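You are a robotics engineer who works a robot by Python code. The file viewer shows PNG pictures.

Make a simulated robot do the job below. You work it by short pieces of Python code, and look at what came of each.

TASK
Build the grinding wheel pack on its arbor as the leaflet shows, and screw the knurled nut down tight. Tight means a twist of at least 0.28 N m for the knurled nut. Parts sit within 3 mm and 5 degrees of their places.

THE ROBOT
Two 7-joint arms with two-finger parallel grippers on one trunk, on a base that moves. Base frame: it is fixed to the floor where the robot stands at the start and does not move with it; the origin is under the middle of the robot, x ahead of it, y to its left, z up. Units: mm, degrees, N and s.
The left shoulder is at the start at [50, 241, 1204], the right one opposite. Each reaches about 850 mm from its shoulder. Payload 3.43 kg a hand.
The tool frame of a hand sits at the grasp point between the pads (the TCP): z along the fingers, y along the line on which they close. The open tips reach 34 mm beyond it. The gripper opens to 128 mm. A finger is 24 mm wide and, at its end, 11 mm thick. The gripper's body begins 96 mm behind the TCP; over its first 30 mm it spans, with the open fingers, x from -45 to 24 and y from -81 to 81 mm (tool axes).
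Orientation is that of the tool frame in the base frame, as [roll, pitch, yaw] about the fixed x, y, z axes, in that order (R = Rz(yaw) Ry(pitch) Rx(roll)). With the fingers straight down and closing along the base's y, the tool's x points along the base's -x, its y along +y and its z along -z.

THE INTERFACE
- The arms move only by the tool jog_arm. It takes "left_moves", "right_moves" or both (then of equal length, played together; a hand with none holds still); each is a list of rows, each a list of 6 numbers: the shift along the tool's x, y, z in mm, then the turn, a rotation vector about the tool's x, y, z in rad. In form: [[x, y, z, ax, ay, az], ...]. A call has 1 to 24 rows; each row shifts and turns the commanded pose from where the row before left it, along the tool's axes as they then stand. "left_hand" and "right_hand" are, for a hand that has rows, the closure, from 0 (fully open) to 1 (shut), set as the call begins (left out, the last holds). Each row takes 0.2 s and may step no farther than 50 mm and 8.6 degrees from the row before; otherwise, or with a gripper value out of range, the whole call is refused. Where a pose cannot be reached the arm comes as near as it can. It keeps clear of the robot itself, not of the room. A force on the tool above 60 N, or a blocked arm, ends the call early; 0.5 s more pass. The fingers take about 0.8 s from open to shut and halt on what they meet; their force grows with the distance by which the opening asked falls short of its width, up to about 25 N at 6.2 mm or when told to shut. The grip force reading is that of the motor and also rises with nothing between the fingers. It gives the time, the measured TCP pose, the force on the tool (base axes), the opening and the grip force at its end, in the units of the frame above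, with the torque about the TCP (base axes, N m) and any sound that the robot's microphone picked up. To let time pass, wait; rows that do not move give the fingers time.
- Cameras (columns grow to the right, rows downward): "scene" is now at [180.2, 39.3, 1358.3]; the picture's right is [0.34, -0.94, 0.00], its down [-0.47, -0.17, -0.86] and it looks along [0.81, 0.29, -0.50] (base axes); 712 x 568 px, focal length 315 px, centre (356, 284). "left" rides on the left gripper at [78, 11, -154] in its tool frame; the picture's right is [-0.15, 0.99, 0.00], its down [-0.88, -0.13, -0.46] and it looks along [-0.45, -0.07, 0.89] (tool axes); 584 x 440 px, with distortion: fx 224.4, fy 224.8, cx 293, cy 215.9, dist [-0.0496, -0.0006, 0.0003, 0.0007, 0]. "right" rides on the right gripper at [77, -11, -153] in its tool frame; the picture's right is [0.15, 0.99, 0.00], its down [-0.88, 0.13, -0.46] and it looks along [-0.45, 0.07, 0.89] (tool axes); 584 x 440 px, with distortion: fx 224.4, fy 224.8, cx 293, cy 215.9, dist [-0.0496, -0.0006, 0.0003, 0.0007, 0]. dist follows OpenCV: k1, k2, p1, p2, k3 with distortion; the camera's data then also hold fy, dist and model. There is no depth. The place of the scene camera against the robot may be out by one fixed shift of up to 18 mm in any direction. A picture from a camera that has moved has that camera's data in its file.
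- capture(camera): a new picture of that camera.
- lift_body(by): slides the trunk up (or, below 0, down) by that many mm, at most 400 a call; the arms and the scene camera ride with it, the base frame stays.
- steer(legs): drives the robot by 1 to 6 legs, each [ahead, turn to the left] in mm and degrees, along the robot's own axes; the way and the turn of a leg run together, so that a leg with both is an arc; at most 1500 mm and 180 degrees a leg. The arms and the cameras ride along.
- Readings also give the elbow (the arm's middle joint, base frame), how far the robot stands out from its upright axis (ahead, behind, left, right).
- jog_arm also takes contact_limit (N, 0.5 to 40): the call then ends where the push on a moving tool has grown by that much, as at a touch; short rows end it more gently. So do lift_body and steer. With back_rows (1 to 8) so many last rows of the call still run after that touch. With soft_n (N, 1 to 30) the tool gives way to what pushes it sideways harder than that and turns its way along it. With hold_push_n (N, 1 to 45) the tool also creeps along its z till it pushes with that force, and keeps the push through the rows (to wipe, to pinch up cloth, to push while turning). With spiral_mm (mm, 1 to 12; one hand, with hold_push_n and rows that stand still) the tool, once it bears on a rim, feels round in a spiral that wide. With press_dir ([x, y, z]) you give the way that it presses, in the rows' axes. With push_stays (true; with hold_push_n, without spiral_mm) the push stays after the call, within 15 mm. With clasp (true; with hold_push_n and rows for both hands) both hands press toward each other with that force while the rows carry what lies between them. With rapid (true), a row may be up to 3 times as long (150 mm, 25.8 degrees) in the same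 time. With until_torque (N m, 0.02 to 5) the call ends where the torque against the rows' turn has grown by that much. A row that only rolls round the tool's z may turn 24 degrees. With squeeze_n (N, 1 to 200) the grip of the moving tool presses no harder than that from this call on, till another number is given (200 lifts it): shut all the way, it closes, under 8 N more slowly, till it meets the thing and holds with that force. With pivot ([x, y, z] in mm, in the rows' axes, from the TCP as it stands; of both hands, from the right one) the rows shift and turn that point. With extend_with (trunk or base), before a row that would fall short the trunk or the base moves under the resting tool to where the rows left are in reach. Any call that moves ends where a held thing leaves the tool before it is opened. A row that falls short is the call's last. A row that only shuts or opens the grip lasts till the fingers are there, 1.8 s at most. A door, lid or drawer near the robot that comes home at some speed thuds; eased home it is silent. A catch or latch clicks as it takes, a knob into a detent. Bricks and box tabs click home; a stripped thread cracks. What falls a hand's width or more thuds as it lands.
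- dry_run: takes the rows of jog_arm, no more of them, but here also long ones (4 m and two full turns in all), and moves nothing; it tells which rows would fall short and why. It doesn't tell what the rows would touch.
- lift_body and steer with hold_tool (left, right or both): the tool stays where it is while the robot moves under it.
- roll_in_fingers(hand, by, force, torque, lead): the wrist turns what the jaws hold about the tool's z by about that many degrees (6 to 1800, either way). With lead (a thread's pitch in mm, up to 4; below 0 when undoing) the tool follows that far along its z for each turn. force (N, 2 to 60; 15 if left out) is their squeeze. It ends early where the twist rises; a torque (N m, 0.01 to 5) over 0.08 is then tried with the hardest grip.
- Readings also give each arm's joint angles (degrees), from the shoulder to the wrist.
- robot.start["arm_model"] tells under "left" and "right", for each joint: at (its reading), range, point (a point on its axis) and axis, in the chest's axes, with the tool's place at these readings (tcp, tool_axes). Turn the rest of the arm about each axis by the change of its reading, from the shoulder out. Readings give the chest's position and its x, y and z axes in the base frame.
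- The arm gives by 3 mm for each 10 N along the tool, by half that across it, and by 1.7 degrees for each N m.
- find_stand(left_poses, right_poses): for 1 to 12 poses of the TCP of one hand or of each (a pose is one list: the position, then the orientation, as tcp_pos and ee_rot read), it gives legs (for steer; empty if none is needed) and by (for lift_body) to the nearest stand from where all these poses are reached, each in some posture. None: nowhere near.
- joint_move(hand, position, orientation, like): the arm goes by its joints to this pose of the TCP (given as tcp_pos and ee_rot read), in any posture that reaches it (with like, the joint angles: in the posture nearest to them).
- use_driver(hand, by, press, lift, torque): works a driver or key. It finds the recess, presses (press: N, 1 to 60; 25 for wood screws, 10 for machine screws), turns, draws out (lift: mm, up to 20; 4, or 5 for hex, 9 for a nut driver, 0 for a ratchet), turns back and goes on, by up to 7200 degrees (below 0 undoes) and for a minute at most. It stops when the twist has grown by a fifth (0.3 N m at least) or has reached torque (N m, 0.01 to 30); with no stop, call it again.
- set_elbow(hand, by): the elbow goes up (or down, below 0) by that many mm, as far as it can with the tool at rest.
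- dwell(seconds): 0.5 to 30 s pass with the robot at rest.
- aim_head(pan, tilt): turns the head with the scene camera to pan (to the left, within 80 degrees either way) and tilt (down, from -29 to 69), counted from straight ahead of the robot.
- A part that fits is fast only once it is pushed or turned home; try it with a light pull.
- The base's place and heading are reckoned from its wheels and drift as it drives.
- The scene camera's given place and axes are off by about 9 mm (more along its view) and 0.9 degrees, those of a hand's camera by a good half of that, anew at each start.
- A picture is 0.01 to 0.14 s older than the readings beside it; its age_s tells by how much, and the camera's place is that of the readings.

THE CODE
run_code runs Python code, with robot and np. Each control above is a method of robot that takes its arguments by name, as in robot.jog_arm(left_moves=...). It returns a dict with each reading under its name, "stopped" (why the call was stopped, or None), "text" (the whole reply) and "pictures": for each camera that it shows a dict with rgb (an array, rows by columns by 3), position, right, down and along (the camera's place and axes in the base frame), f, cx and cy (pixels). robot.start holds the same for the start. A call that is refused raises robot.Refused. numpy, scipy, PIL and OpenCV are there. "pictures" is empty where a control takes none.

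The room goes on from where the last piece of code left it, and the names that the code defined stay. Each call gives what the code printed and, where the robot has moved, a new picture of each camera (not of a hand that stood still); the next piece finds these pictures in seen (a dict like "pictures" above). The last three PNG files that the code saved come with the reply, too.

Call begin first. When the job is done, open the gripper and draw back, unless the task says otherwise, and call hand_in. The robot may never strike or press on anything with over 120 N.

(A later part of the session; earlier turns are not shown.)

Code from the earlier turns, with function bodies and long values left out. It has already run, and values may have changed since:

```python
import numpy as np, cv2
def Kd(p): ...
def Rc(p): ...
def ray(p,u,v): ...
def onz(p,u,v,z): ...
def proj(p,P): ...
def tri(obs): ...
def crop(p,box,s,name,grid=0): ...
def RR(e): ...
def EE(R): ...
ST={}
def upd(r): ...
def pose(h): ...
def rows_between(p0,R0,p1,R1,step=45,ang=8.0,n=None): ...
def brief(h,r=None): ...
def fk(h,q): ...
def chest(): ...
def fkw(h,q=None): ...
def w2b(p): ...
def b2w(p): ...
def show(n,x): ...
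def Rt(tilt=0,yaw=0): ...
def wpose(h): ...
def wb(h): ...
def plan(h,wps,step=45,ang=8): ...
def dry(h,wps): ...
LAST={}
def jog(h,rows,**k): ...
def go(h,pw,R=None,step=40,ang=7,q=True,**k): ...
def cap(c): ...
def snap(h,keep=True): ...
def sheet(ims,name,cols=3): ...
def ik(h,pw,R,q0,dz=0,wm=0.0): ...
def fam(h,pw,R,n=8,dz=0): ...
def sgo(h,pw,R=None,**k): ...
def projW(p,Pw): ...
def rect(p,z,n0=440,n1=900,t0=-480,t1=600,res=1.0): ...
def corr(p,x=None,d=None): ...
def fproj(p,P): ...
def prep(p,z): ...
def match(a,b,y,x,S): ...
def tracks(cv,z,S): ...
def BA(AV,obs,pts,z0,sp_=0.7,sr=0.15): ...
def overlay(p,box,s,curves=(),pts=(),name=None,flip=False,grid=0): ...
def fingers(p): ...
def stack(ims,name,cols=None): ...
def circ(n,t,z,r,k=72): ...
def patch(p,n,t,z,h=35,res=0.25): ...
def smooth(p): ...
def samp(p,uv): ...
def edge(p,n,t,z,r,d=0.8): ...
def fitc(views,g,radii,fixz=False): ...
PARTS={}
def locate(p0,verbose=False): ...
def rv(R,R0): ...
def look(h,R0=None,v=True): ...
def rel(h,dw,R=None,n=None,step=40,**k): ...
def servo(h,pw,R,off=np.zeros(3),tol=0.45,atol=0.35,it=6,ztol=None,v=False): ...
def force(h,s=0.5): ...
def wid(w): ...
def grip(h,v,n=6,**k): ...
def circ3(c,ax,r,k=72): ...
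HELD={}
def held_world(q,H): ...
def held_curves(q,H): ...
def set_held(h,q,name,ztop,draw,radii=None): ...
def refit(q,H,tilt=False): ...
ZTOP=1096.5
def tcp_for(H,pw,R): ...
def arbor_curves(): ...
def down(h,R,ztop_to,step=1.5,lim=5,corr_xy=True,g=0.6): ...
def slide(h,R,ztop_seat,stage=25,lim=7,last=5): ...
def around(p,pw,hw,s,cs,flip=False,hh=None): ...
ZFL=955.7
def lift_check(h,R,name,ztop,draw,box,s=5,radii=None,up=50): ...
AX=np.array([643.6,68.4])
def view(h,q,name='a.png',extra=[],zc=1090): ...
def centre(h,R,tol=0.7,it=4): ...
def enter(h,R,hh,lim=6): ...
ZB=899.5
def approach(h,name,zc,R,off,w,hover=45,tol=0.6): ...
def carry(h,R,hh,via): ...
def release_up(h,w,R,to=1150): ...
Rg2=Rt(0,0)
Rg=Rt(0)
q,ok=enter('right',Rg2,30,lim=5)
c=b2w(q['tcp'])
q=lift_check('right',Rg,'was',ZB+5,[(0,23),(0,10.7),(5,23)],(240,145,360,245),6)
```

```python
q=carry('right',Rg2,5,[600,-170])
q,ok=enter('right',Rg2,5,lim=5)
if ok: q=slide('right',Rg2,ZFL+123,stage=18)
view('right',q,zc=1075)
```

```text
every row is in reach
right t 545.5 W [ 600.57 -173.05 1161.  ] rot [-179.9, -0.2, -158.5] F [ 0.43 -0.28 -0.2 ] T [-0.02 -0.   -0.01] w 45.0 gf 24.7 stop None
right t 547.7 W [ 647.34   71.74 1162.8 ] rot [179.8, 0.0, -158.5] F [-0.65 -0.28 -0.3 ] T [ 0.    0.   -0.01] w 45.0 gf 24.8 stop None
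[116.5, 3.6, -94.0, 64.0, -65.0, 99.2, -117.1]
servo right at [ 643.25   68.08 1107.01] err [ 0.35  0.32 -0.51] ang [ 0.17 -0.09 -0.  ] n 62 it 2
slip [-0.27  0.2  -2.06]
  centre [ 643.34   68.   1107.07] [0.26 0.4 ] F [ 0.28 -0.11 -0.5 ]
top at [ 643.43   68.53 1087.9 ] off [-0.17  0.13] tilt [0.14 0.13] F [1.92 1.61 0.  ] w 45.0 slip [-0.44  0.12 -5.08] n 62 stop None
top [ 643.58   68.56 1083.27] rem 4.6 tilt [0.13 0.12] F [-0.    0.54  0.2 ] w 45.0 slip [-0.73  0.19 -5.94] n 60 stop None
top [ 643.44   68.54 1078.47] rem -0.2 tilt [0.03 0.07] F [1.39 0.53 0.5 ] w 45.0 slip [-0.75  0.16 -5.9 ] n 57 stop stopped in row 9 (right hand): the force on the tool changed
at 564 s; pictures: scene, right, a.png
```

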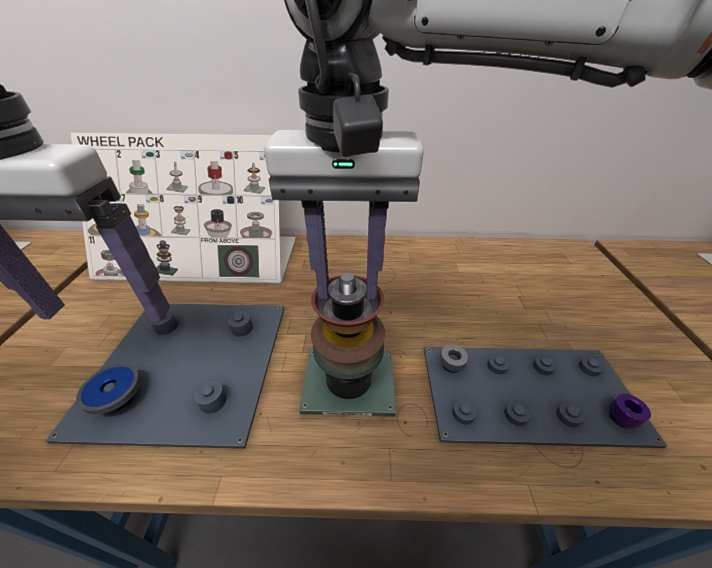

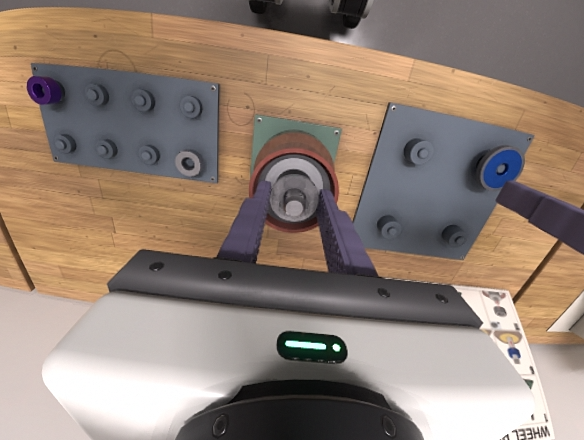

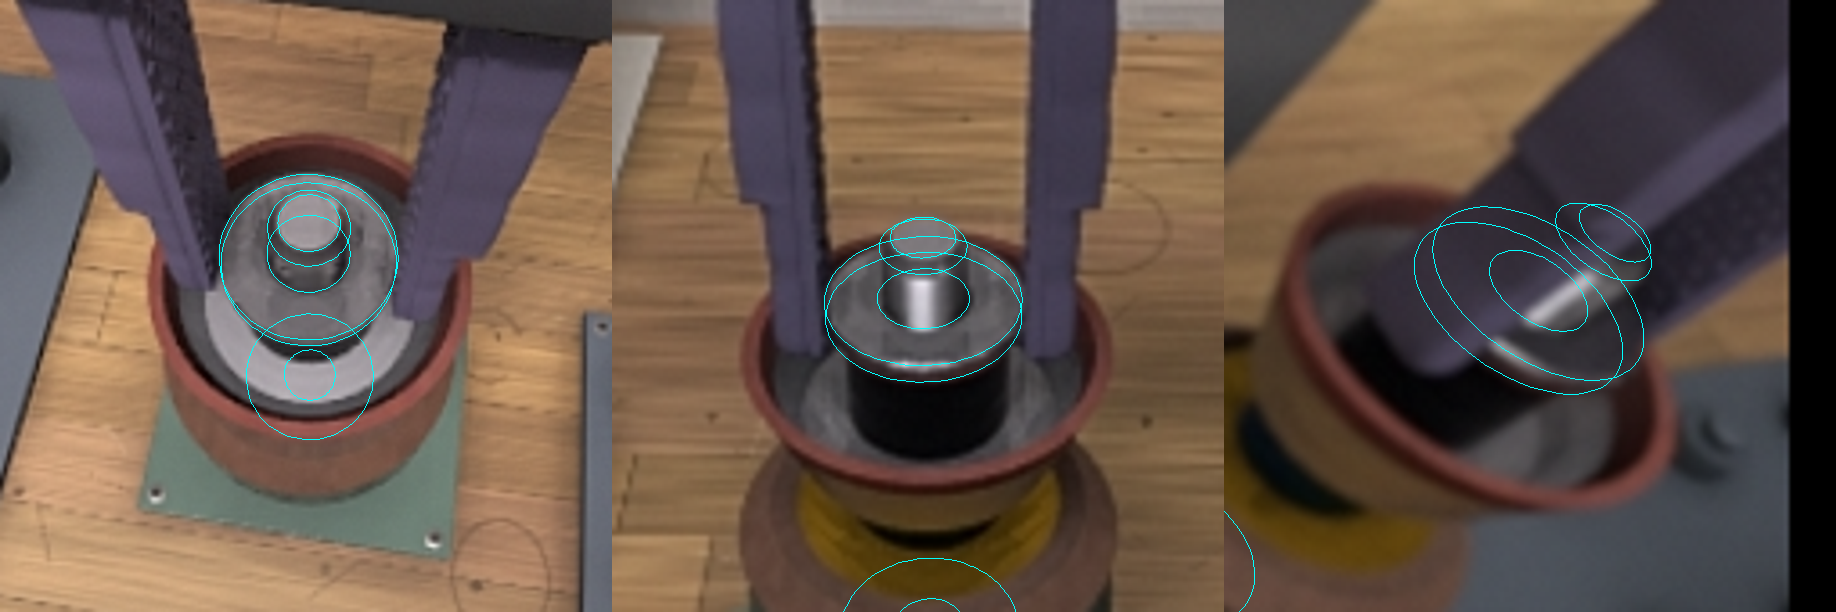

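```python
release_up('right',62,Rg2,1160)
go('right',[600,-60,1160],Rt(15,20),hand=0.0)
Rv=Rt(50,40); pv=np.array([*AX,1088])-b2w(Rv@np.array([25,0,62.]))
print(pv,dry('right',[(pv+[-30,-30,25],Rv),(pv,Rv)]))
go('right',pv+[-30,-30,25],Rv); go('right',pv,Rv,step=15); tq=look('right')
around(tq,[*AX,1080],50,10,[],True).save('a.png')
```

```text
right t 565.4 W [ 642.92   66.82 1103.3 ] rot [-179.9, 0.1, -158.5] F [0.09 0.5  0.3 ] T [-0.01 -0.01  0.02] w 61.9 gf 0.1 stop None
right t 567.6 W [ 641.48   70.5  1163.6 ] rot [-179.9, 0.2, -158.5] F [ 0.3  -0.33  0.3 ] T [-0.02 -0.   -0.03] w 61.9 gf 0.0 stop None
right t 569.1 W [ 604.54  -60.37 1158.6 ] rot [-179.9, 15.0, -138.5] F [ 0.95 -0.05  0.2 ] T [-0.02  0.02 -0.01] w 128.1 gf 0.0 stop None
[ 619.53   48.2  1147.  ] every row is in reach
right t 570.8 W [ 586.77   17.03 1172.2 ] rot [-179.8, 50.0, -118.7] F [ 0.27 -0.96 -0.5 ] T [-0.02 -0.03 -0.01] w 128.1 gf 0.0 stop None
right t 571.9 W [ 618.92   47.9  1149.  ] rot [180.0, 49.9, -118.3] F [ 0.48 -0.41  0.8 ] T [-0.02  0.03  0.02] w 128.1 gf 0.1 stop None
  look right n 21 true [ 620.     47.95 1147.99] read [ 618.92   47.9  1149.  ]
at 572 s; pictures: scene, right, a.png
```

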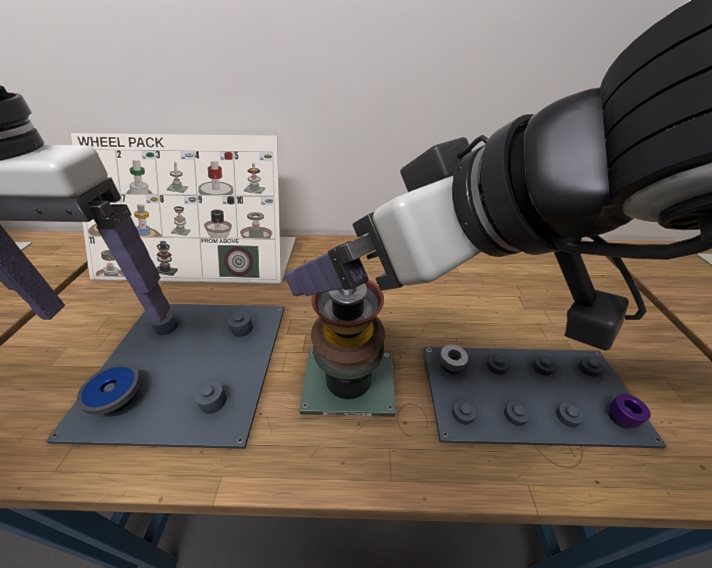

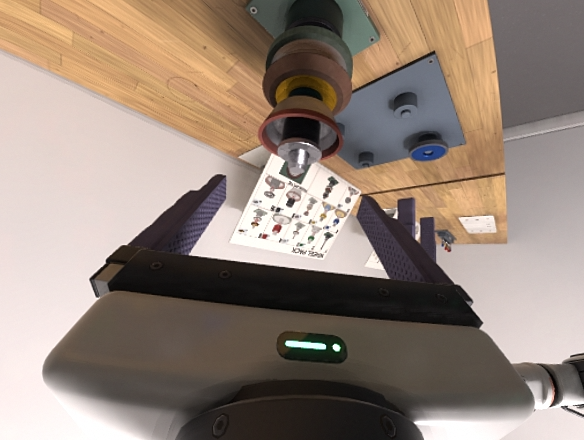

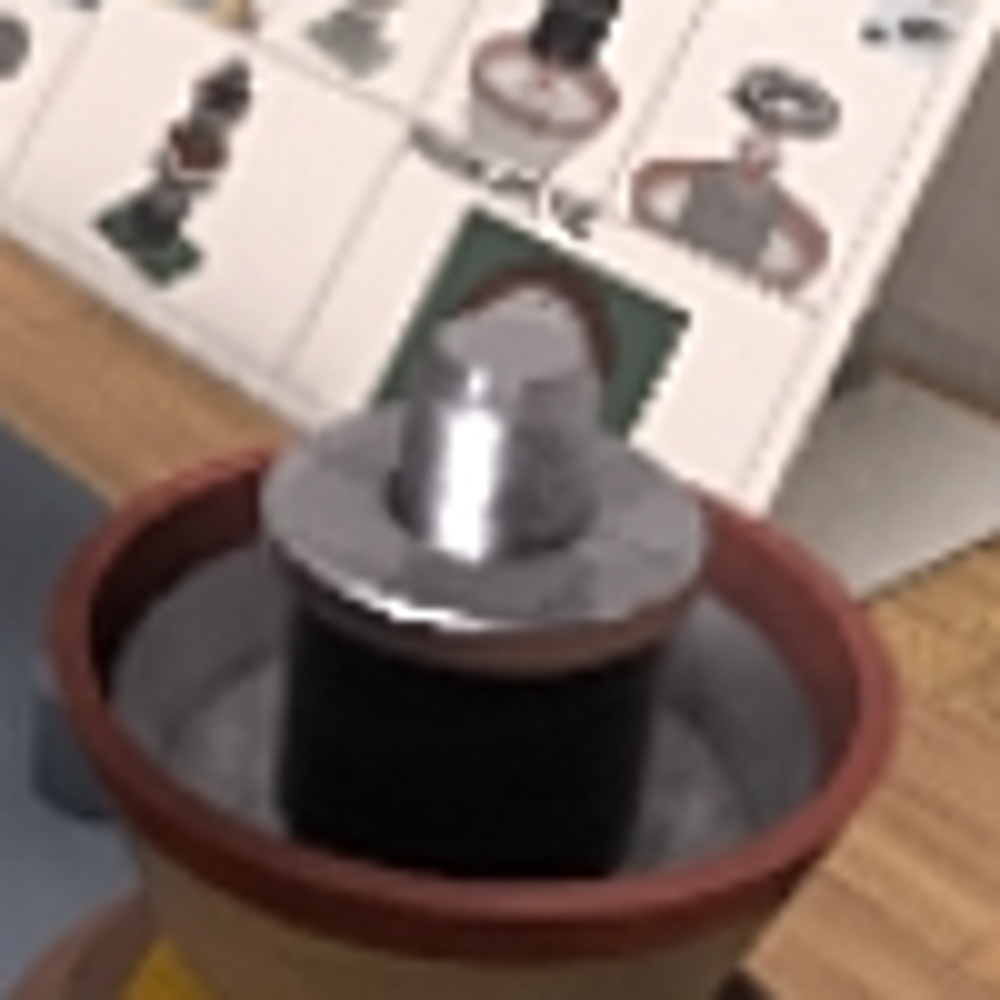

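```python
go('right',pv+[-30,-30,35],Rv); go('right',[650,-110,1170],Rt(0))
q=approach('right','nut',ZB+3.5,Rg,[0,0,34],58,hover=45,tol=0.4)
c=b2w(q['tcp']); assert np.abs(c[:2]-PARTS['nut'][:2]).max()<1.2 and abs(c[2]-34-ZB-3.5)<1.2
q=lift_check('right',Rg,'nut',ZB+16,[(0,20.5),(0,10.5),(16,21)],(240,145,360,245),6)
```

```text
right t 573.2 W [ 590.95   17.   1180.3 ] rot [-179.9, 50.0, -118.3] F [-1.05 -0.77  1.1 ] T [ 0.   -0.02  0.01] w 128.1 gf 0.1 stop None
right t 575.6 W [ 648.05 -109.53 1169.2 ] rot [179.4, -0.4, -158.3] F [-0.02  0.22  0.2 ] T [-0.   -0.01 -0.04] w 128.1 gf 0.0 stop None
right t 576.8 W [ 675.9  -102.13 1015.  ] rot [-179.7, 0.2, -159.0] F [-0.65 -0.82  0.  ] T [0.02 0.01 0.02] w 57.8 gf 0.1 stop None
servo right at [675.44 -99.35 949.48] err [-0.14 -0.02 -1.48] ang [-0.09 -0.28 -0.11] n 22 it 1
right t 581.2 W [677.45 -99.83 941.9 ] rot [-180.0, -0.2, -158.3] F [ 0.43  0.26 -1.3 ] T [ 0.03 -0.01  0.03] w 57.8 gf 0.0 stop None
servo right at [675.19 -98.89 903.35] err [ 0.11 -0.48 -0.35] ang [-0.1  -0.31 -0.11] n 13 it 6
right t 589.4 W [675.22 -99.49 938.  ] rot [-180.0, -0.2, -158.5] F [-0.47  0.18 -0.3 ] T [-0.   -0.01 -0.01] w 40.3 gf 25.3 stop None
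[ 0.22  0.02 -0.1 ]
  look right n 12 true [675.41 -98.97 937.34] read [675.22 -99.49 938.  ] ('rot', array([0.09, 0.32, 0.11]), array([-0. ,  0.2, -0. ]))
fit on pedestal [675.47 -99.08 915.91  20.34  10.84] was [675.3  -99.37 915.43  20.41  10.57]
top in tool [-0.18 -0.15 21.84]
right t 592.3 W [675.23 -98.1  953.1 ] rot [179.9, -0.2, -158.5] F [ 0.26  0.11 -1.  ] T [ 0.05 -0.03  0.02] w 40.3 gf 25.3 stop None
right t 593.5 W [ 674.27  -98.36 1000.5 ] rot [179.9, -0.2, -158.5] F [-0.43  0.28 -0.8 ] T [ 0.05  0.02 -0.02] w 40.3 gf 24.8 stop None
  look right n 27 true [ 675.13  -98.73 1000.19] read [ 674.27  -98.36 1000.5 ] ('rot', array([0.06, 0.21, 0.07]), array([ 0.1,  0.2, -0. ]))
slip [ 0.02 -0.  ] [ 0.03 -0.   -0.32]
at 594 s; pictures: scene, right, a.png
```

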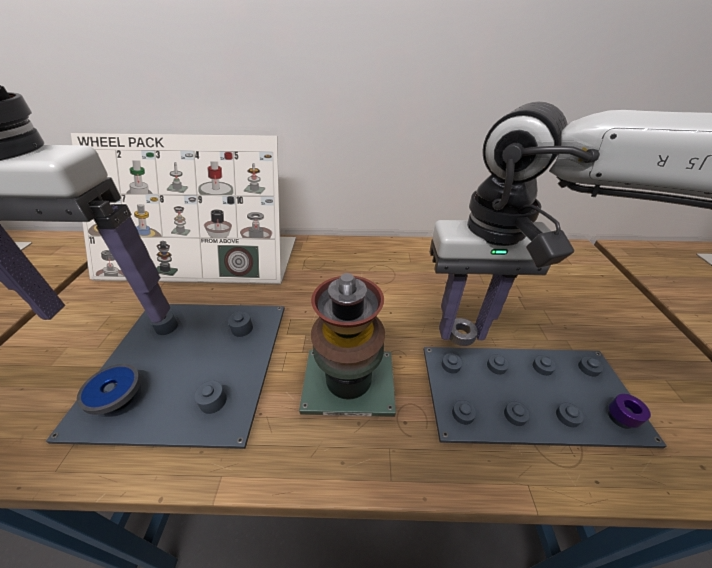

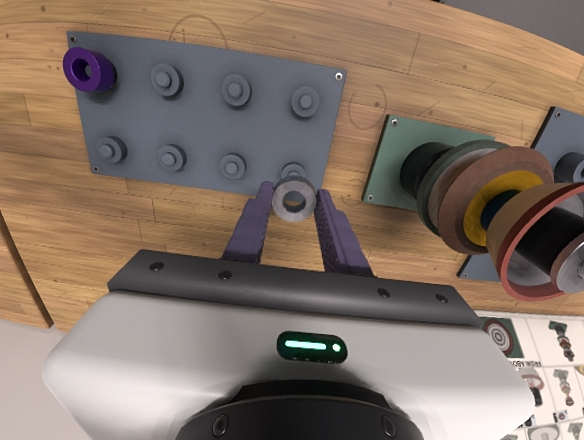

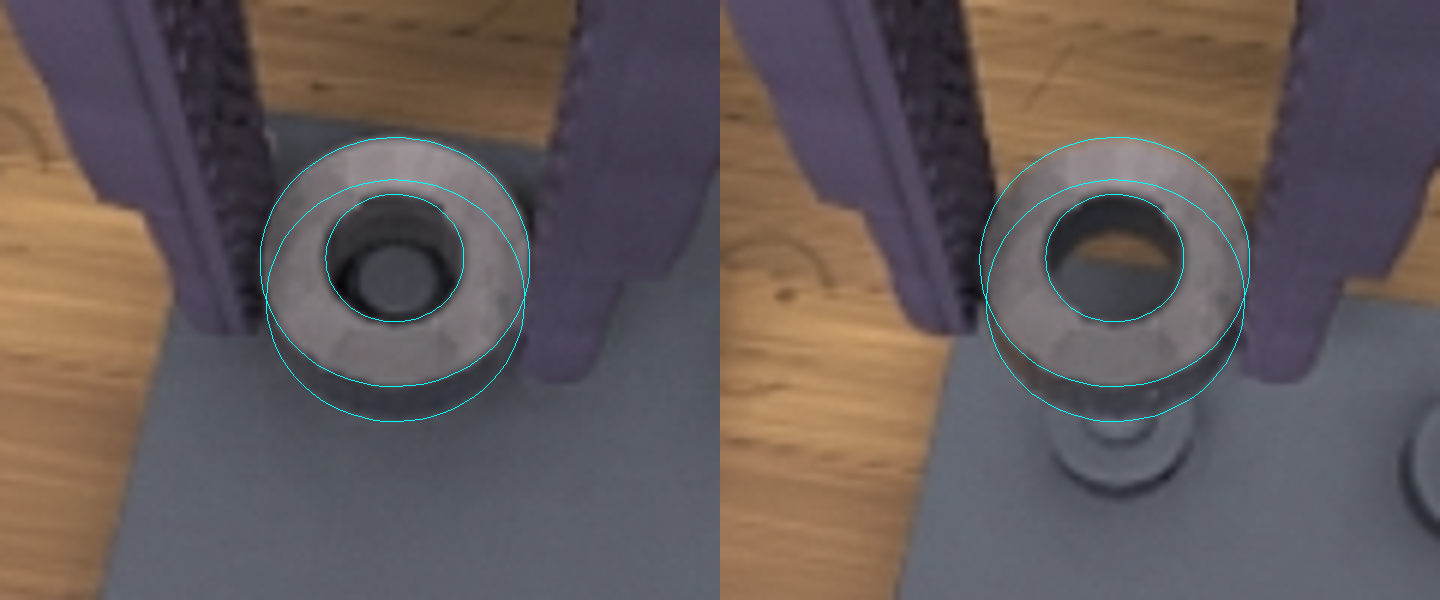

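```python
Rg2=Rt(0,30)
q=carry('right',Rg2,16,[670,-110])
centre('right',Rg2,tol=0.5)
q,st=down('right',Rg2,ZTOP+16-9,step=0.7,lim=3.5)
print(LAST['r']['text'])
print(robot.dry_run(right_moves=[[0,0,0,0,0,np.radians(15)]]*20)['text'])
view('right',q,zc=1095)
```

```text
every row is in reach
right t 595.9 W [ 670.63 -108.97 1172.2 ] rot [179.9, -0.1, -128.2] F [-0.87 -0.3  -1.5 ] T [-0.02  0.04  0.  ] w 40.3 gf 25.6 stop None
right t 597.7 W [ 644.52   66.51 1168.2 ] rot [-179.5, 0.2, -128.7] F [-0.7  -0.15 -1.8 ] T [ 0.01 -0.04  0.03] w 40.3 gf 25.5 stop None
[116.3, 4.7, -92.6, 65.7, -66.2, 100.3, -145.9]
servo right at [ 642.98   68.49 1117.98] err [ 0.62 -0.09 -0.48] ang [ 0.04  0.03 -0.32] n 42 it 2
slip [-0.01  0.03  0.54]
  centre [ 643.03   68.42 1117.93] [ 0.57 -0.02] F [ 0.05  0.95 -1.3 ]
  centre [ 643.13   68.46 1117.44] [ 0.47 -0.06] F [-1.17 -0.51 -1.4 ]
top at [ 643.37   69.17 1103.11] off [-0.23  0.77] tilt [-0.3 -0. ] F [-0.35 -0.08 -1.3 ] w 40.3 slip [-0.1  -0.01 -0.21] n 45 stop None
clock: 607.0
left_tcp_pos: [439.3, 539.1, 1101.0]
left_ee_rot: [179.8, -0.1, -158.6]
left_ft_force: [0.0, -1.3, 0.2]
left_wrist_torque: [0.02, 0.0, -0.04]
left_grip_width: 112.3
left_finger_force: 0.0
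left_joint angles: [128.2, 51.0, -116.8, 100.2, 113.2, -90.5, 42.3]
left_elbow: [154.5, 628.0, 1327.7]
right_tcp_pos: [572.6, 298.0, 1126.1]
right_ee_rot: [-179.8, 0.0, -128.2]
right_ft_force: [-0.2, -0.6, -1.3]
right_wrist_torque: [-0.03, 0.01, -0.01]
right_grip_width: 40.3
right_finger_force: 24.7
right_joint angles: [112.4, 6.4, -93.9, 71.3, -68.6, 95.8, -143.8]
right_elbow: [543.4, 1.4, 1325.5]
right joints allow a turn about the tool's z of: [340.0, -30.0]
trunk travel left (down, up): [-375.0, 26.0]
robot x, y, heading: [132.6, 109.9, 23.0]
stands out: [532.0, 280.0, 542.0, 317.0]
chest position: [133.7, 106.9, 1206.6]
chest axes: [[0.9219, 0.3875, -0.0001], [-0.3875, 0.9219, 0.0], [0.0001, 0.0, 1.0]]
head pan, tilt: [0.1, 40.0]
every row is in reach
at 609 s; pictures: scene, right, a.png
```

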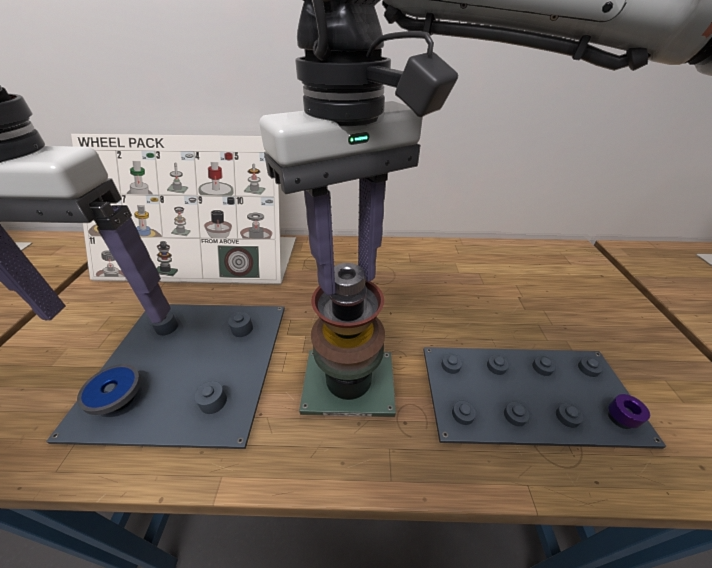

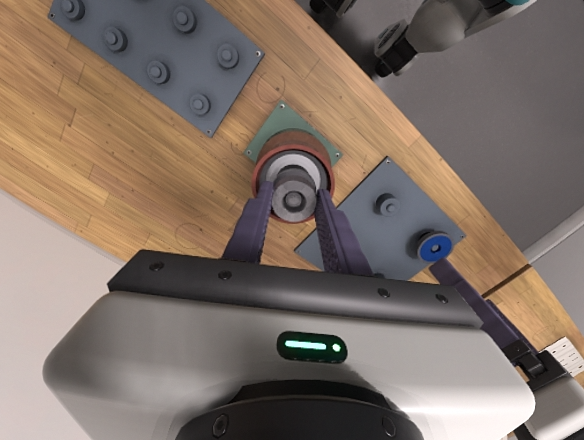

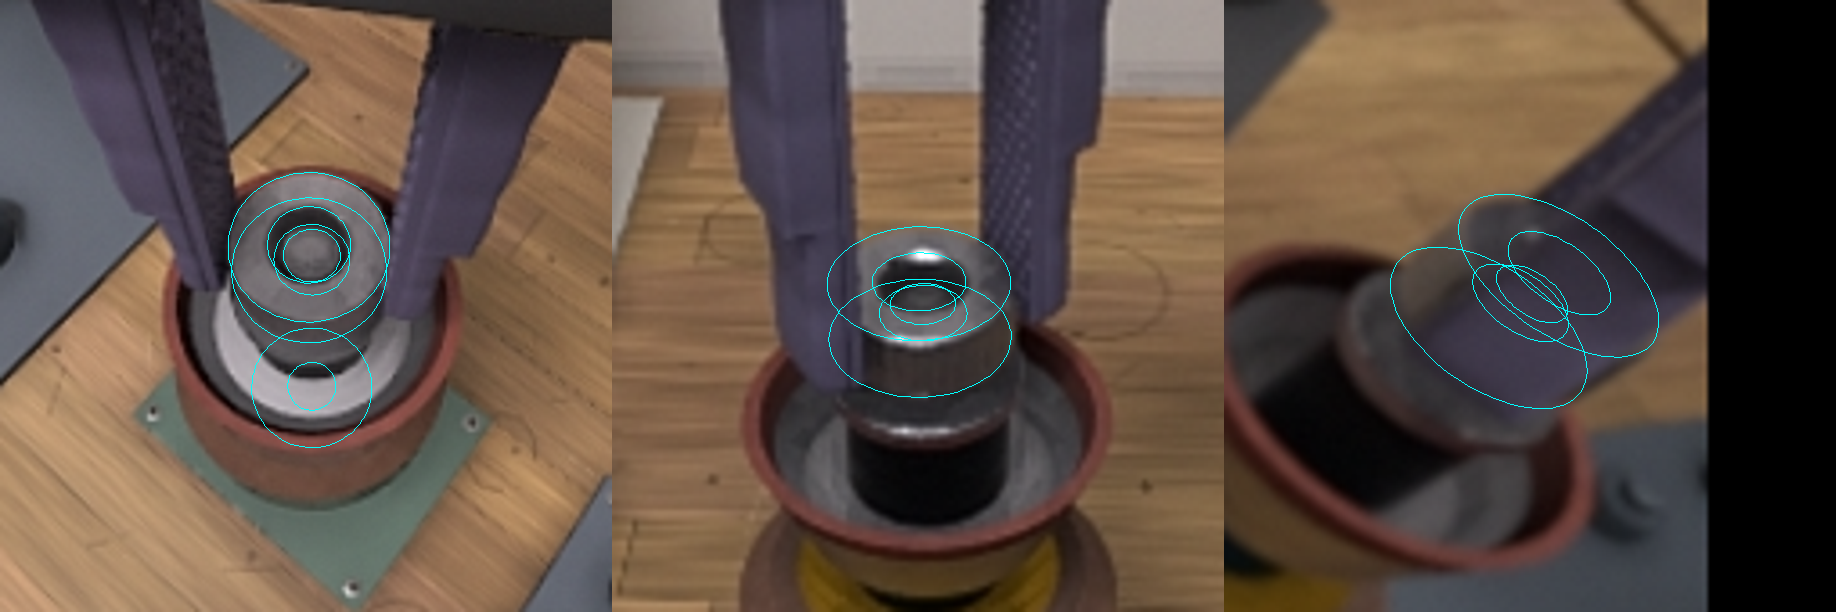

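```python
q,st=down('right',Rg2,1093.5,step=0.5,lim=3.5,g=0.4)
print(LAST['r']['text'])
view('right',q,zc=1090)
```

```text
top at [ 643.61   68.91 1100.46] off [0.01 0.51] tilt [-0.33  0.04] F [0.68 0.91 0.2 ] w 40.3 slip [-0.09  0.03 -0.34] n 41 stop stopped in row 9 (right hand): the force on the tool changed by as muc
clock: 611.9
left_tcp_pos: [439.2, 539.1, 1101.0]
left_ee_rot: [179.8, -0.1, -158.6]
left_ft_force: [-0.9, 0.2, -0.4]
left_wrist_torque: [0.02, 0.02, 0.02]
left_grip_width: 112.3
left_finger_force: 0.1
left_joint angles: [128.2, 51.0, -116.8, 100.2, 113.2, -90.5, 42.3]
left_elbow: [154.5, 628.0, 1327.7]
right_tcp_pos: [574.4, 299.6, 1121.5]
right_ee_rot: [-179.8, 0.0, -128.2]
right_ft_force: [0.8, 0.6, 1.2]
right_wrist_torque: [-0.01, 0.0, 0.01]
right_grip_width: 40.3
right_finger_force: 24.6
right_joint angles: [112.2, 6.5, -94.0, 71.5, -68.8, 95.6, -143.7]
right_elbow: [544.6, 3.0, 1319.4]
right joints allow a turn about the tool's z of: [340.0, -30.0]
trunk travel left (down, up): [-377.0, 24.0]
robot x, y, heading: [132.6, 109.9, 23.0]
stands out: [532.0, 280.0, 543.0, 318.0]
chest position: [133.6, 106.9, 1206.6]
chest axes: [[0.9219, 0.3875, 0.0], [-0.3875, 0.9219, 0.0], [0.0, 0.0, 1.0]]
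head pan, tilt: [0.1, 40.0]
stopped in row 9 (right hand): the force on the tool changed by as much as was asked; the commanded pose now lies on the row's line, as far along as the tool got
at 614 s; pictures: scene, a.png
```

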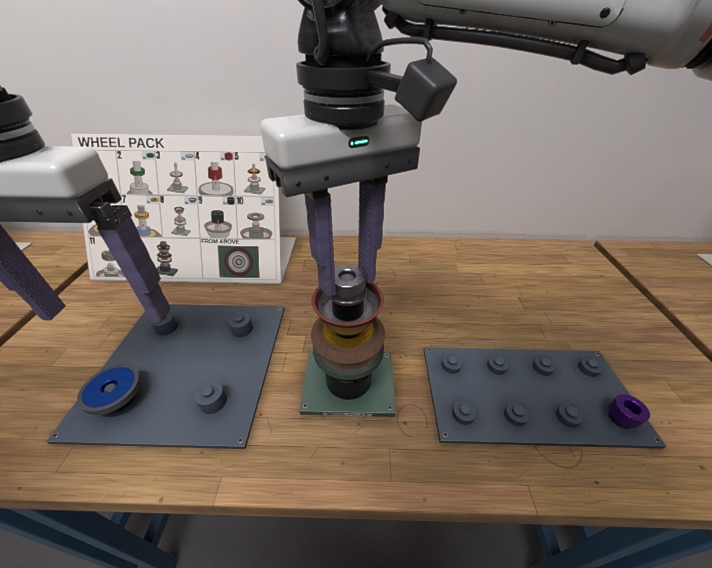

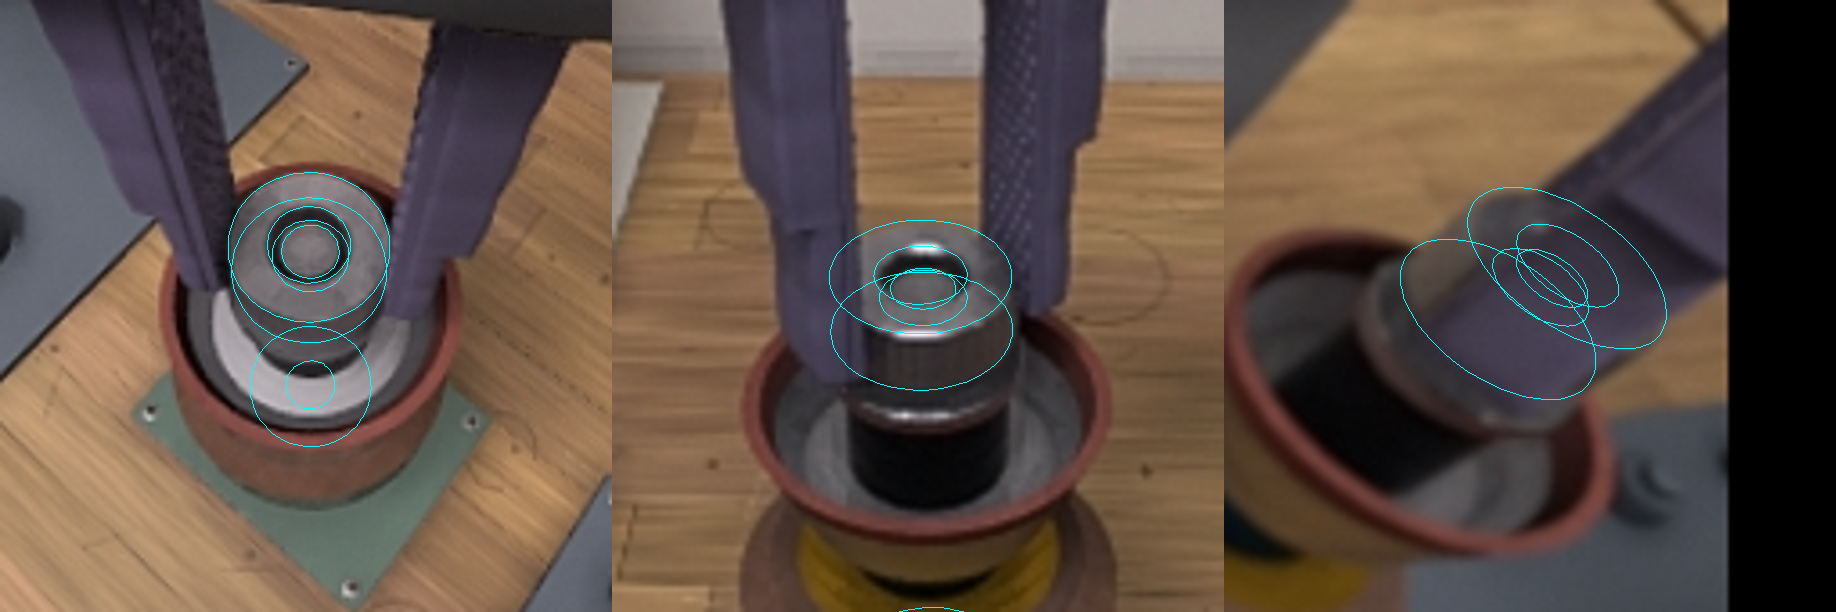

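```python
def yaw_of(R): v=b2w(R[:,1]); return np.degrees(np.arctan2(-v[0],v[1]))
def nutstate(h='right'):
    F=force(h); Tq=b2w(ST[h+'_wrist_torque']); q=look(h,None,False); c,ax=held_world(q,HELD[h])
    print('yaw %.1f'%yaw_of(q['R']),'top',c,'tilt',np.degrees(ax[:2]),'F',F,'T',Tq,'w',ST[h+'_grip_width'],'slip',refit(q,HELD[h]),'n',q['n'],'j7',ST[h+'_joint angles'][6]); return q
for i in range(3):
    r=jog('right',[[0,0,0,0,0,np.radians(7.5)]]*12,hold_push_n=4,until_torque=0.15); print(r['stopped'],b2w(ST['right_ft_force']),b2w(ST['right_wrist_torque']))
    q=nutstate()
    if r['stopped']: break
print(r['text'])
view('right',q,zc=1090)
```

```text
None [-0.17 -0.15  3.3 ] [-0.04  0.01  0.06]
yaw -59.7 top [ 644.13   68.43 1099.73] tilt [-0.06  0.42] F [ 0.48 -0.41  3.  ] T [-0.03  0.01  0.07] w 40.3 slip [-0.08  0.09] n 31 j7 -55.8
None [3.22 1.63 1.2 ] [0.03 0.01 0.02]
yaw -149.9 top [ 643.89   68.   1099.63] tilt [0.32 0.23] F [ 3.81 -0.43  0.7 ] T [0.01 0.03 0.01] w 40.3 slip [-0.03  0.01] n 42 j7 30.8
None [3.37 0.93 3.2 ] [-0.04  0.01  0.04]
yaw 120.2 top [ 643.41   68.13 1099.03] tilt [ 0.1  -0.19] F [2.52 0.94 3.  ] T [-0.03  0.06  0.06] w 40.3 slip [0.04 0.03] n 37 j7 114.6
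clock: 624.4
left_tcp_pos: [439.2, 539.2, 1101.0]
left_ee_rot: [179.8, -0.1, -158.6]
left_ft_force: [0.4, 0.8, -0.3]
left_wrist_torque: [-0.02, -0.01, -0.02]
left_grip_width: 112.3
left_finger_force: 0.1
left_joint angles: [128.2, 51.0, -116.8, 100.2, 113.2, -90.5, 42.3]
left_elbow: [154.5, 628.0, 1327.7]
right_tcp_pos: [574.7, 298.9, 1120.4]
right_ee_rot: [179.9, -0.1, -38.2]
right_ft_force: [2.8, 2.1, 3.2]
right_wrist_torque: [-0.04, 0.0, 0.04]
right_grip_width: 40.3
right_finger_force: 24.9
right_joint angles: [130.6, 0.2, -123.6, 71.4, -40.2, 79.0, 114.6]
right_elbow: [488.8, 13.8, 1398.9]
right joints allow a turn about the tool's z of: [70.0, -300.0]
trunk travel left (down, up): [-377.0, 24.0]
robot x, y, heading: [132.6, 109.9, 23.0]
stands out: [550.0, 280.0, 543.0, 302.0]
chest position: [133.6, 107.1, 1206.7]
chest axes: [[0.9219, 0.3875, -0.0001], [-0.3875, 0.9219, -0.0001], [0.0, 0.0002, 1.0]]
head pan, tilt: [0.1, 40.0]
at 626 s; pictures: scene, right, a.png
```

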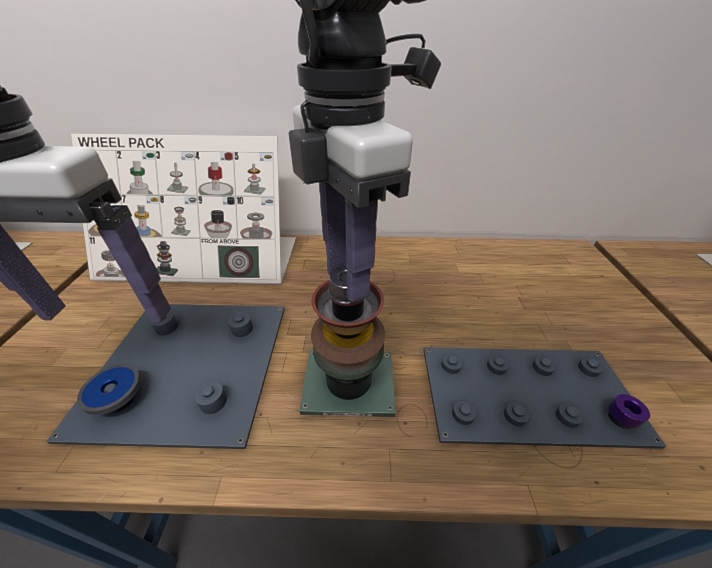

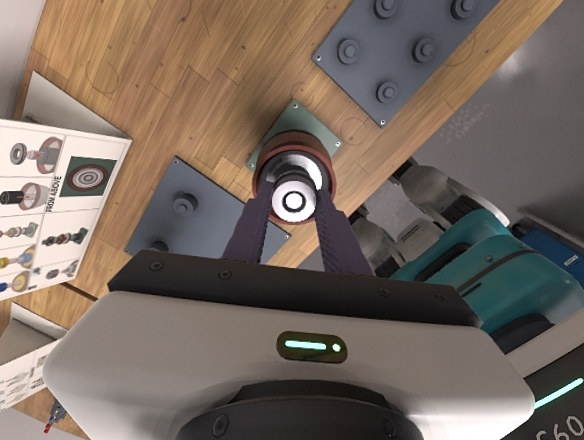

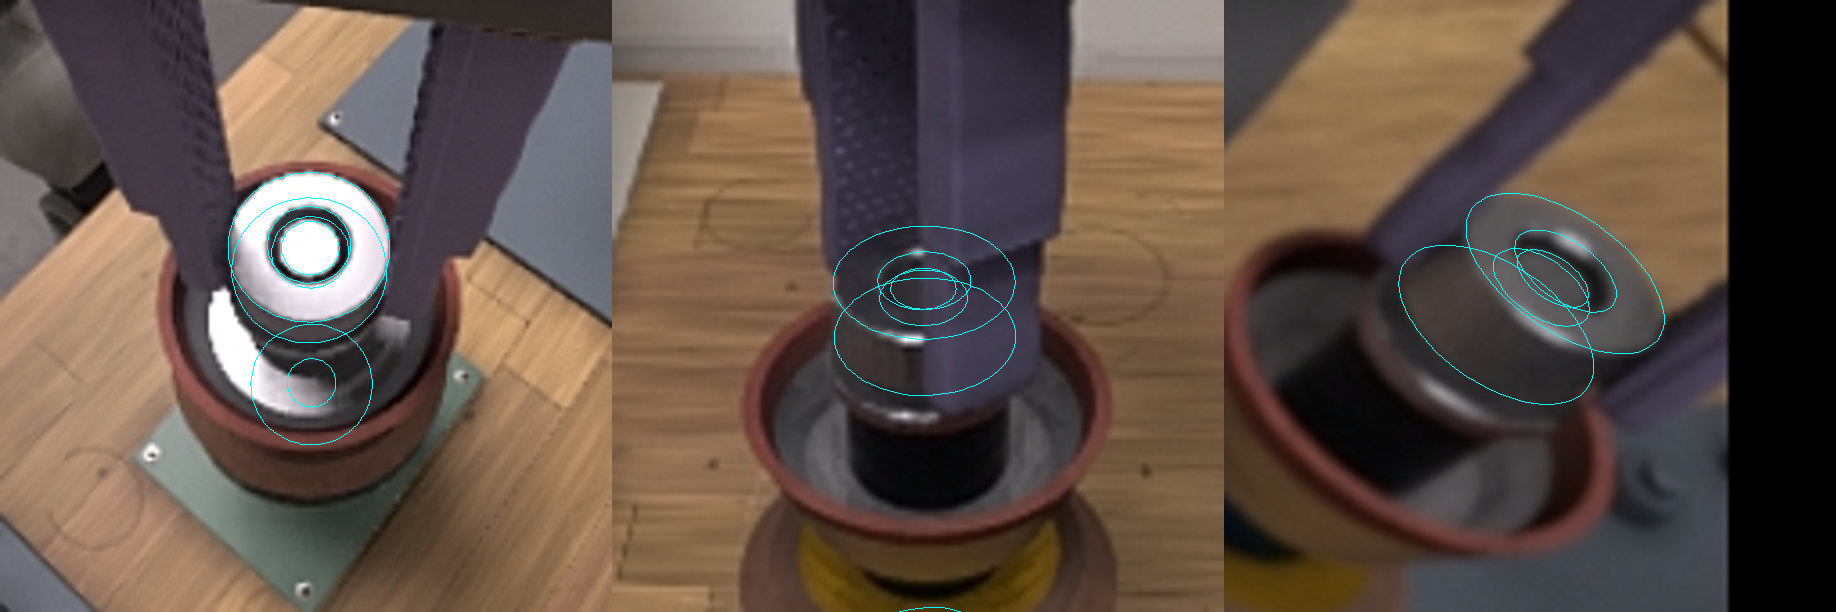

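```python
H=HELD['right']; NUTZ=1099.05; LOG=[]
def regrip(yaw0=30):
    global NUTZ
    grip('right',wid(57),n=4)
    y=yaw_of(pose('right')[1]); back=(yaw0-y)%360
    if back>330: back-=360
    n=max(1,int(np.ceil(abs(back)/15))); r=jog('right',[[0,0,0,0,0,-np.radians(back/n)]]*n); assert not r['stopped'],r['stopped']
    q=servo('right',[*AX,NUTZ],Rt(0,yaw0),H['top'],tol=0.5,ztol=0.7,it=4)
    grip('right',1.0,n=5); return nutstate()
def stroke(k=3,lim=0.15):
    global NUTZ
    for i in range(k):
        r=jog('right',[[0,0,0,0,0,np.radians(7.5)]]*12,hold_push_n=3,until_torque=lim); print('  ',r['stopped'],b2w(ST['right_ft_force']),b2w(ST['right_wrist_torque']))
        if r['stopped']: print(r['text']); break
    return nutstate(),r['stopped']
for k in range(2):
    q0=regrip(); z0=held_world(q0,H)[0][2]
    q,st=stroke(); z1=held_world(q,H)[0][2]; NUTZ+=z1-z0; print('sank',z0-z1,'nut top ~',NUTZ)
    if st: break
view('right',q,zc=1090)
```

```text
right t 628.4 W [ 644.26   67.47 1120.4 ] rot [179.9, -0.1, -38.3] F [ 0.63 -0.03  0.2 ] T [ 0.01 -0.03  0.  ] w 57.4 gf 0.0 stop None
servo right at [ 643.21   68.58 1099.44] err [ 0.39 -0.18 -0.39] ang [-0.05  0.18  0.24] n 40 it 4
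right t 638.2 W [ 643.32   68.38 1122.1 ] rot [-180.0, 0.3, -128.7] F [-0.06  0.13 -0.3 ] T [0. 0. 0.] w 40.4 gf 25.1 stop None
yaw 29.8 top [ 643.22   68.65 1099.45] tilt [-0.49 -0.15] F [-0.28  0.11 -0.2 ] T [ 0.03 -0.    0.01] w 40.4 slip [0.19 0.23] n 41 j7 -142.0
   None [0.58 2.03 3.2 ] [0.02 0.02 0.03]
   None [2.96 2.6  2.7 ] [-0.08 -0.17  0.05]
   None [3.37 1.47 3.2 ] [-0.03  0.03  0.01]
yaw 119.6 top [ 643.65   67.95 1097.9 ] tilt [-0.13 -0.15] F [3.98 1.66 3.4 ] T [-0.04 -0.02  0.01] w 40.4 slip [-0.07  0.3 ] n 36 j7 120.0
sank 1.551195685218545 nut top ~ 1097.4988043147814
right t 650.4 W [ 644.39   68.07 1119.9 ] rot [-179.7, -0.2, -39.1] F [-0.87  0.24  0.5 ] T [ 0.03 -0.01  0.02] w 57.7 gf 0.1 stop None
servo right at [ 643.6    67.92 1097.66] err [ 0.    0.48 -0.16] ang [ 0.15 -0.13 -0.24] n 40 it 0
right t 656.7 W [ 642.39   68.75 1120.  ] rot [179.7, 0.2, -128.2] F [-0.72  2.   -0.1 ] T [ 0.01 -0.02 -0.02] w 40.5 gf 25.3 stop None
yaw 30.3 top [ 643.22   68.53 1098.03] tilt [-0.21 -0.41] F [-0.68  2.09  0.9 ] T [ 0.   -0.02 -0.02] w 40.5 slip [0.39 0.44] n 42 j7 -141.9
   None [0.78 3.89 2.4 ] [-0.    0.02  0.04]
   None [2.44 4.84 3.3 ] [-0.08 -0.18  0.02]
   None [1.69 4.28 3.6 ] [-0.07  0.08  0.02]
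yaw 120.4 top [ 643.69   67.83 1096.3 ] tilt [-0.21 -0.21] F [1.8  2.94 4.  ] T [-0.07  0.19  0.03] w 40.5 slip [-0.2   0.45] n 36 j7 122.5
sank 1.732314331600037 nut top ~ 1095.7664899831814
at 668 s; pictures: scene, a.png
```

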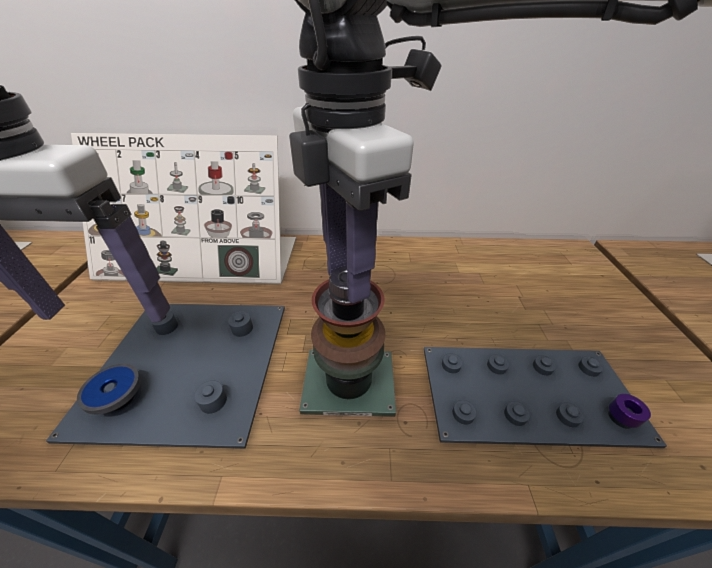

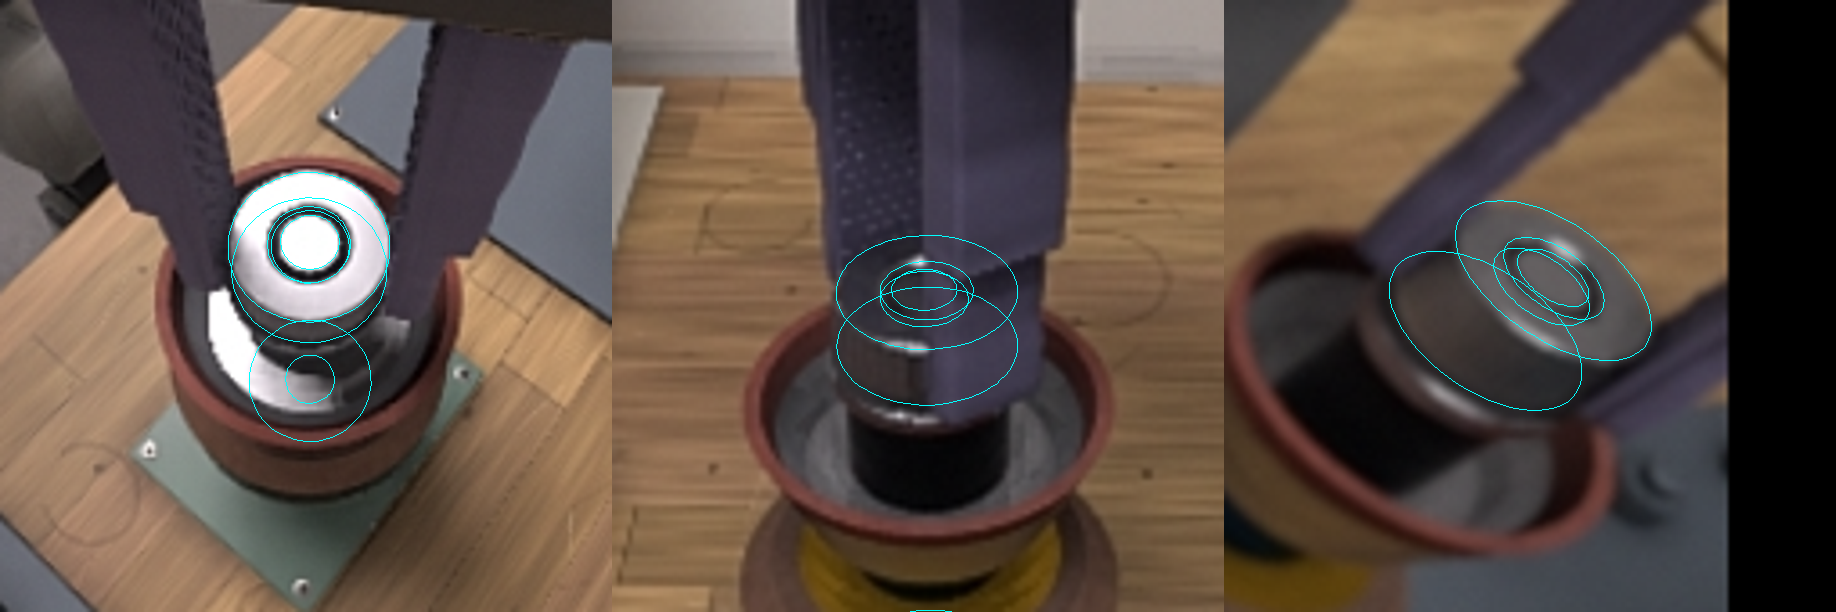

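```python
def stroke(k=3,lim=0.15):
    for i in range(k):
        r=jog('right',[[0,0,0,0,0,np.radians(3.75)]]*24,hold_push_n=2,until_torque=lim); print('  ',r['stopped'],b2w(ST['right_ft_force']),b2w(ST['right_wrist_torque']))
        if r['stopped']: print(r['text']); break
    return nutstate(),r['stopped']
NUTZ=1096.8
for k in range(2):
    q0=regrip(); z0=held_world(q0,H)[0][2]
    q,st=stroke(); z1=held_world(q,H)[0][2]; NUTZ-=1.1; print('sank',z0-z1,'nut top ~',NUTZ)
    if st: break
view('right',q,zc=1090)
```

```text
right t 670.0 W [ 644.31   68.42 1119.  ] rot [-179.6, -0.1, -38.1] F [ 0.61 -0.35 -1.1 ] T [0.01 0.01 0.  ] w 57.2 gf 0.0 stop None
servo right at [ 643.89   67.95 1096.79] err [-0.29  0.45  0.01] ang [ 0.17 -0.07  0.05] n 40 it 2
right t 677.8 W [ 643.74   67.79 1119.1 ] rot [-180.0, 0.1, -128.5] F [-1.05  1.16  1.2 ] T [-0.   -0.03  0.03] w 40.4 gf 24.9 stop None
yaw 30.0 top [ 643.73   68.78 1097.05] tilt [-0.26 -0.03] F [-2.88  0.06  0.6 ] T [-0.   -0.03 -0.01] w 40.4 slip [0.22 0.29] n 41 j7 -141.2
   None [-2.24  1.96  2.  ] [ 0.06 -0.12  0.04]
   None [-0.72  3.08  2.4 ] [-0.07  0.04  0.04]
   None [0.13 0.06 3.7 ] [-0.02  0.02  0.03]
yaw 120.0 top [ 643.51   68.07 1095.35] tilt [-0.   -0.01] F [-0.96 -0.27  3.4 ] T [ 0.05 -0.04  0.03] w 40.4 slip [-0.18  0.32] n 37 j7 124.9
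sank 1.7059885337807827 nut top ~ 1095.7
right t 696.7 W [ 643.78   69.27 1115.9 ] rot [179.9, -0.2, -38.5] F [ 0.24 -0.2  -0.1 ] T [0.   0.   0.02] w 57.5 gf 0.0 stop None
servo right at [ 643.91   68.28 1095.42] err [-0.31  0.12  0.28] ang [-0.33  0.11 -0.24] n 41 it 2
right t 704.9 W [ 644.23   68.77 1117.2 ] rot [179.7, 0.4, -128.2] F [-0.41  0.05  0.8 ] T [-0.04 -0.02 -0.03] w 40.7 gf 25.3 stop None
yaw 30.3 top [ 643.7    68.61 1095.39] tilt [-0.39 -0.48] F [0.35 0.61 0.3 ] T [-0.04 -0.05  0.02] w 40.7 slip [0.25 0.34] n 41 j7 -141.5
   None [1.05 1.84 2.5 ] [-0.03  0.17  0.07]
   None [2.19 3.65 2.8 ] [-0.02 -0.23  0.01]
   None [ 2.1 -0.4  3.1] [-0.03  0.19  0.04]
yaw 120.3 top [ 643.2    68.32 1093.63] tilt [-0.12 -0.39] F [ 1.02 -0.4   2.8 ] T [ 0.1  -0.18 -0.01] w 40.7 slip [-0.21  0.29] n 35 j7 123.6
sank 1.7550684027135048 nut top ~ 1094.6000000000001
at 723 s; pictures: scene, a.png
```

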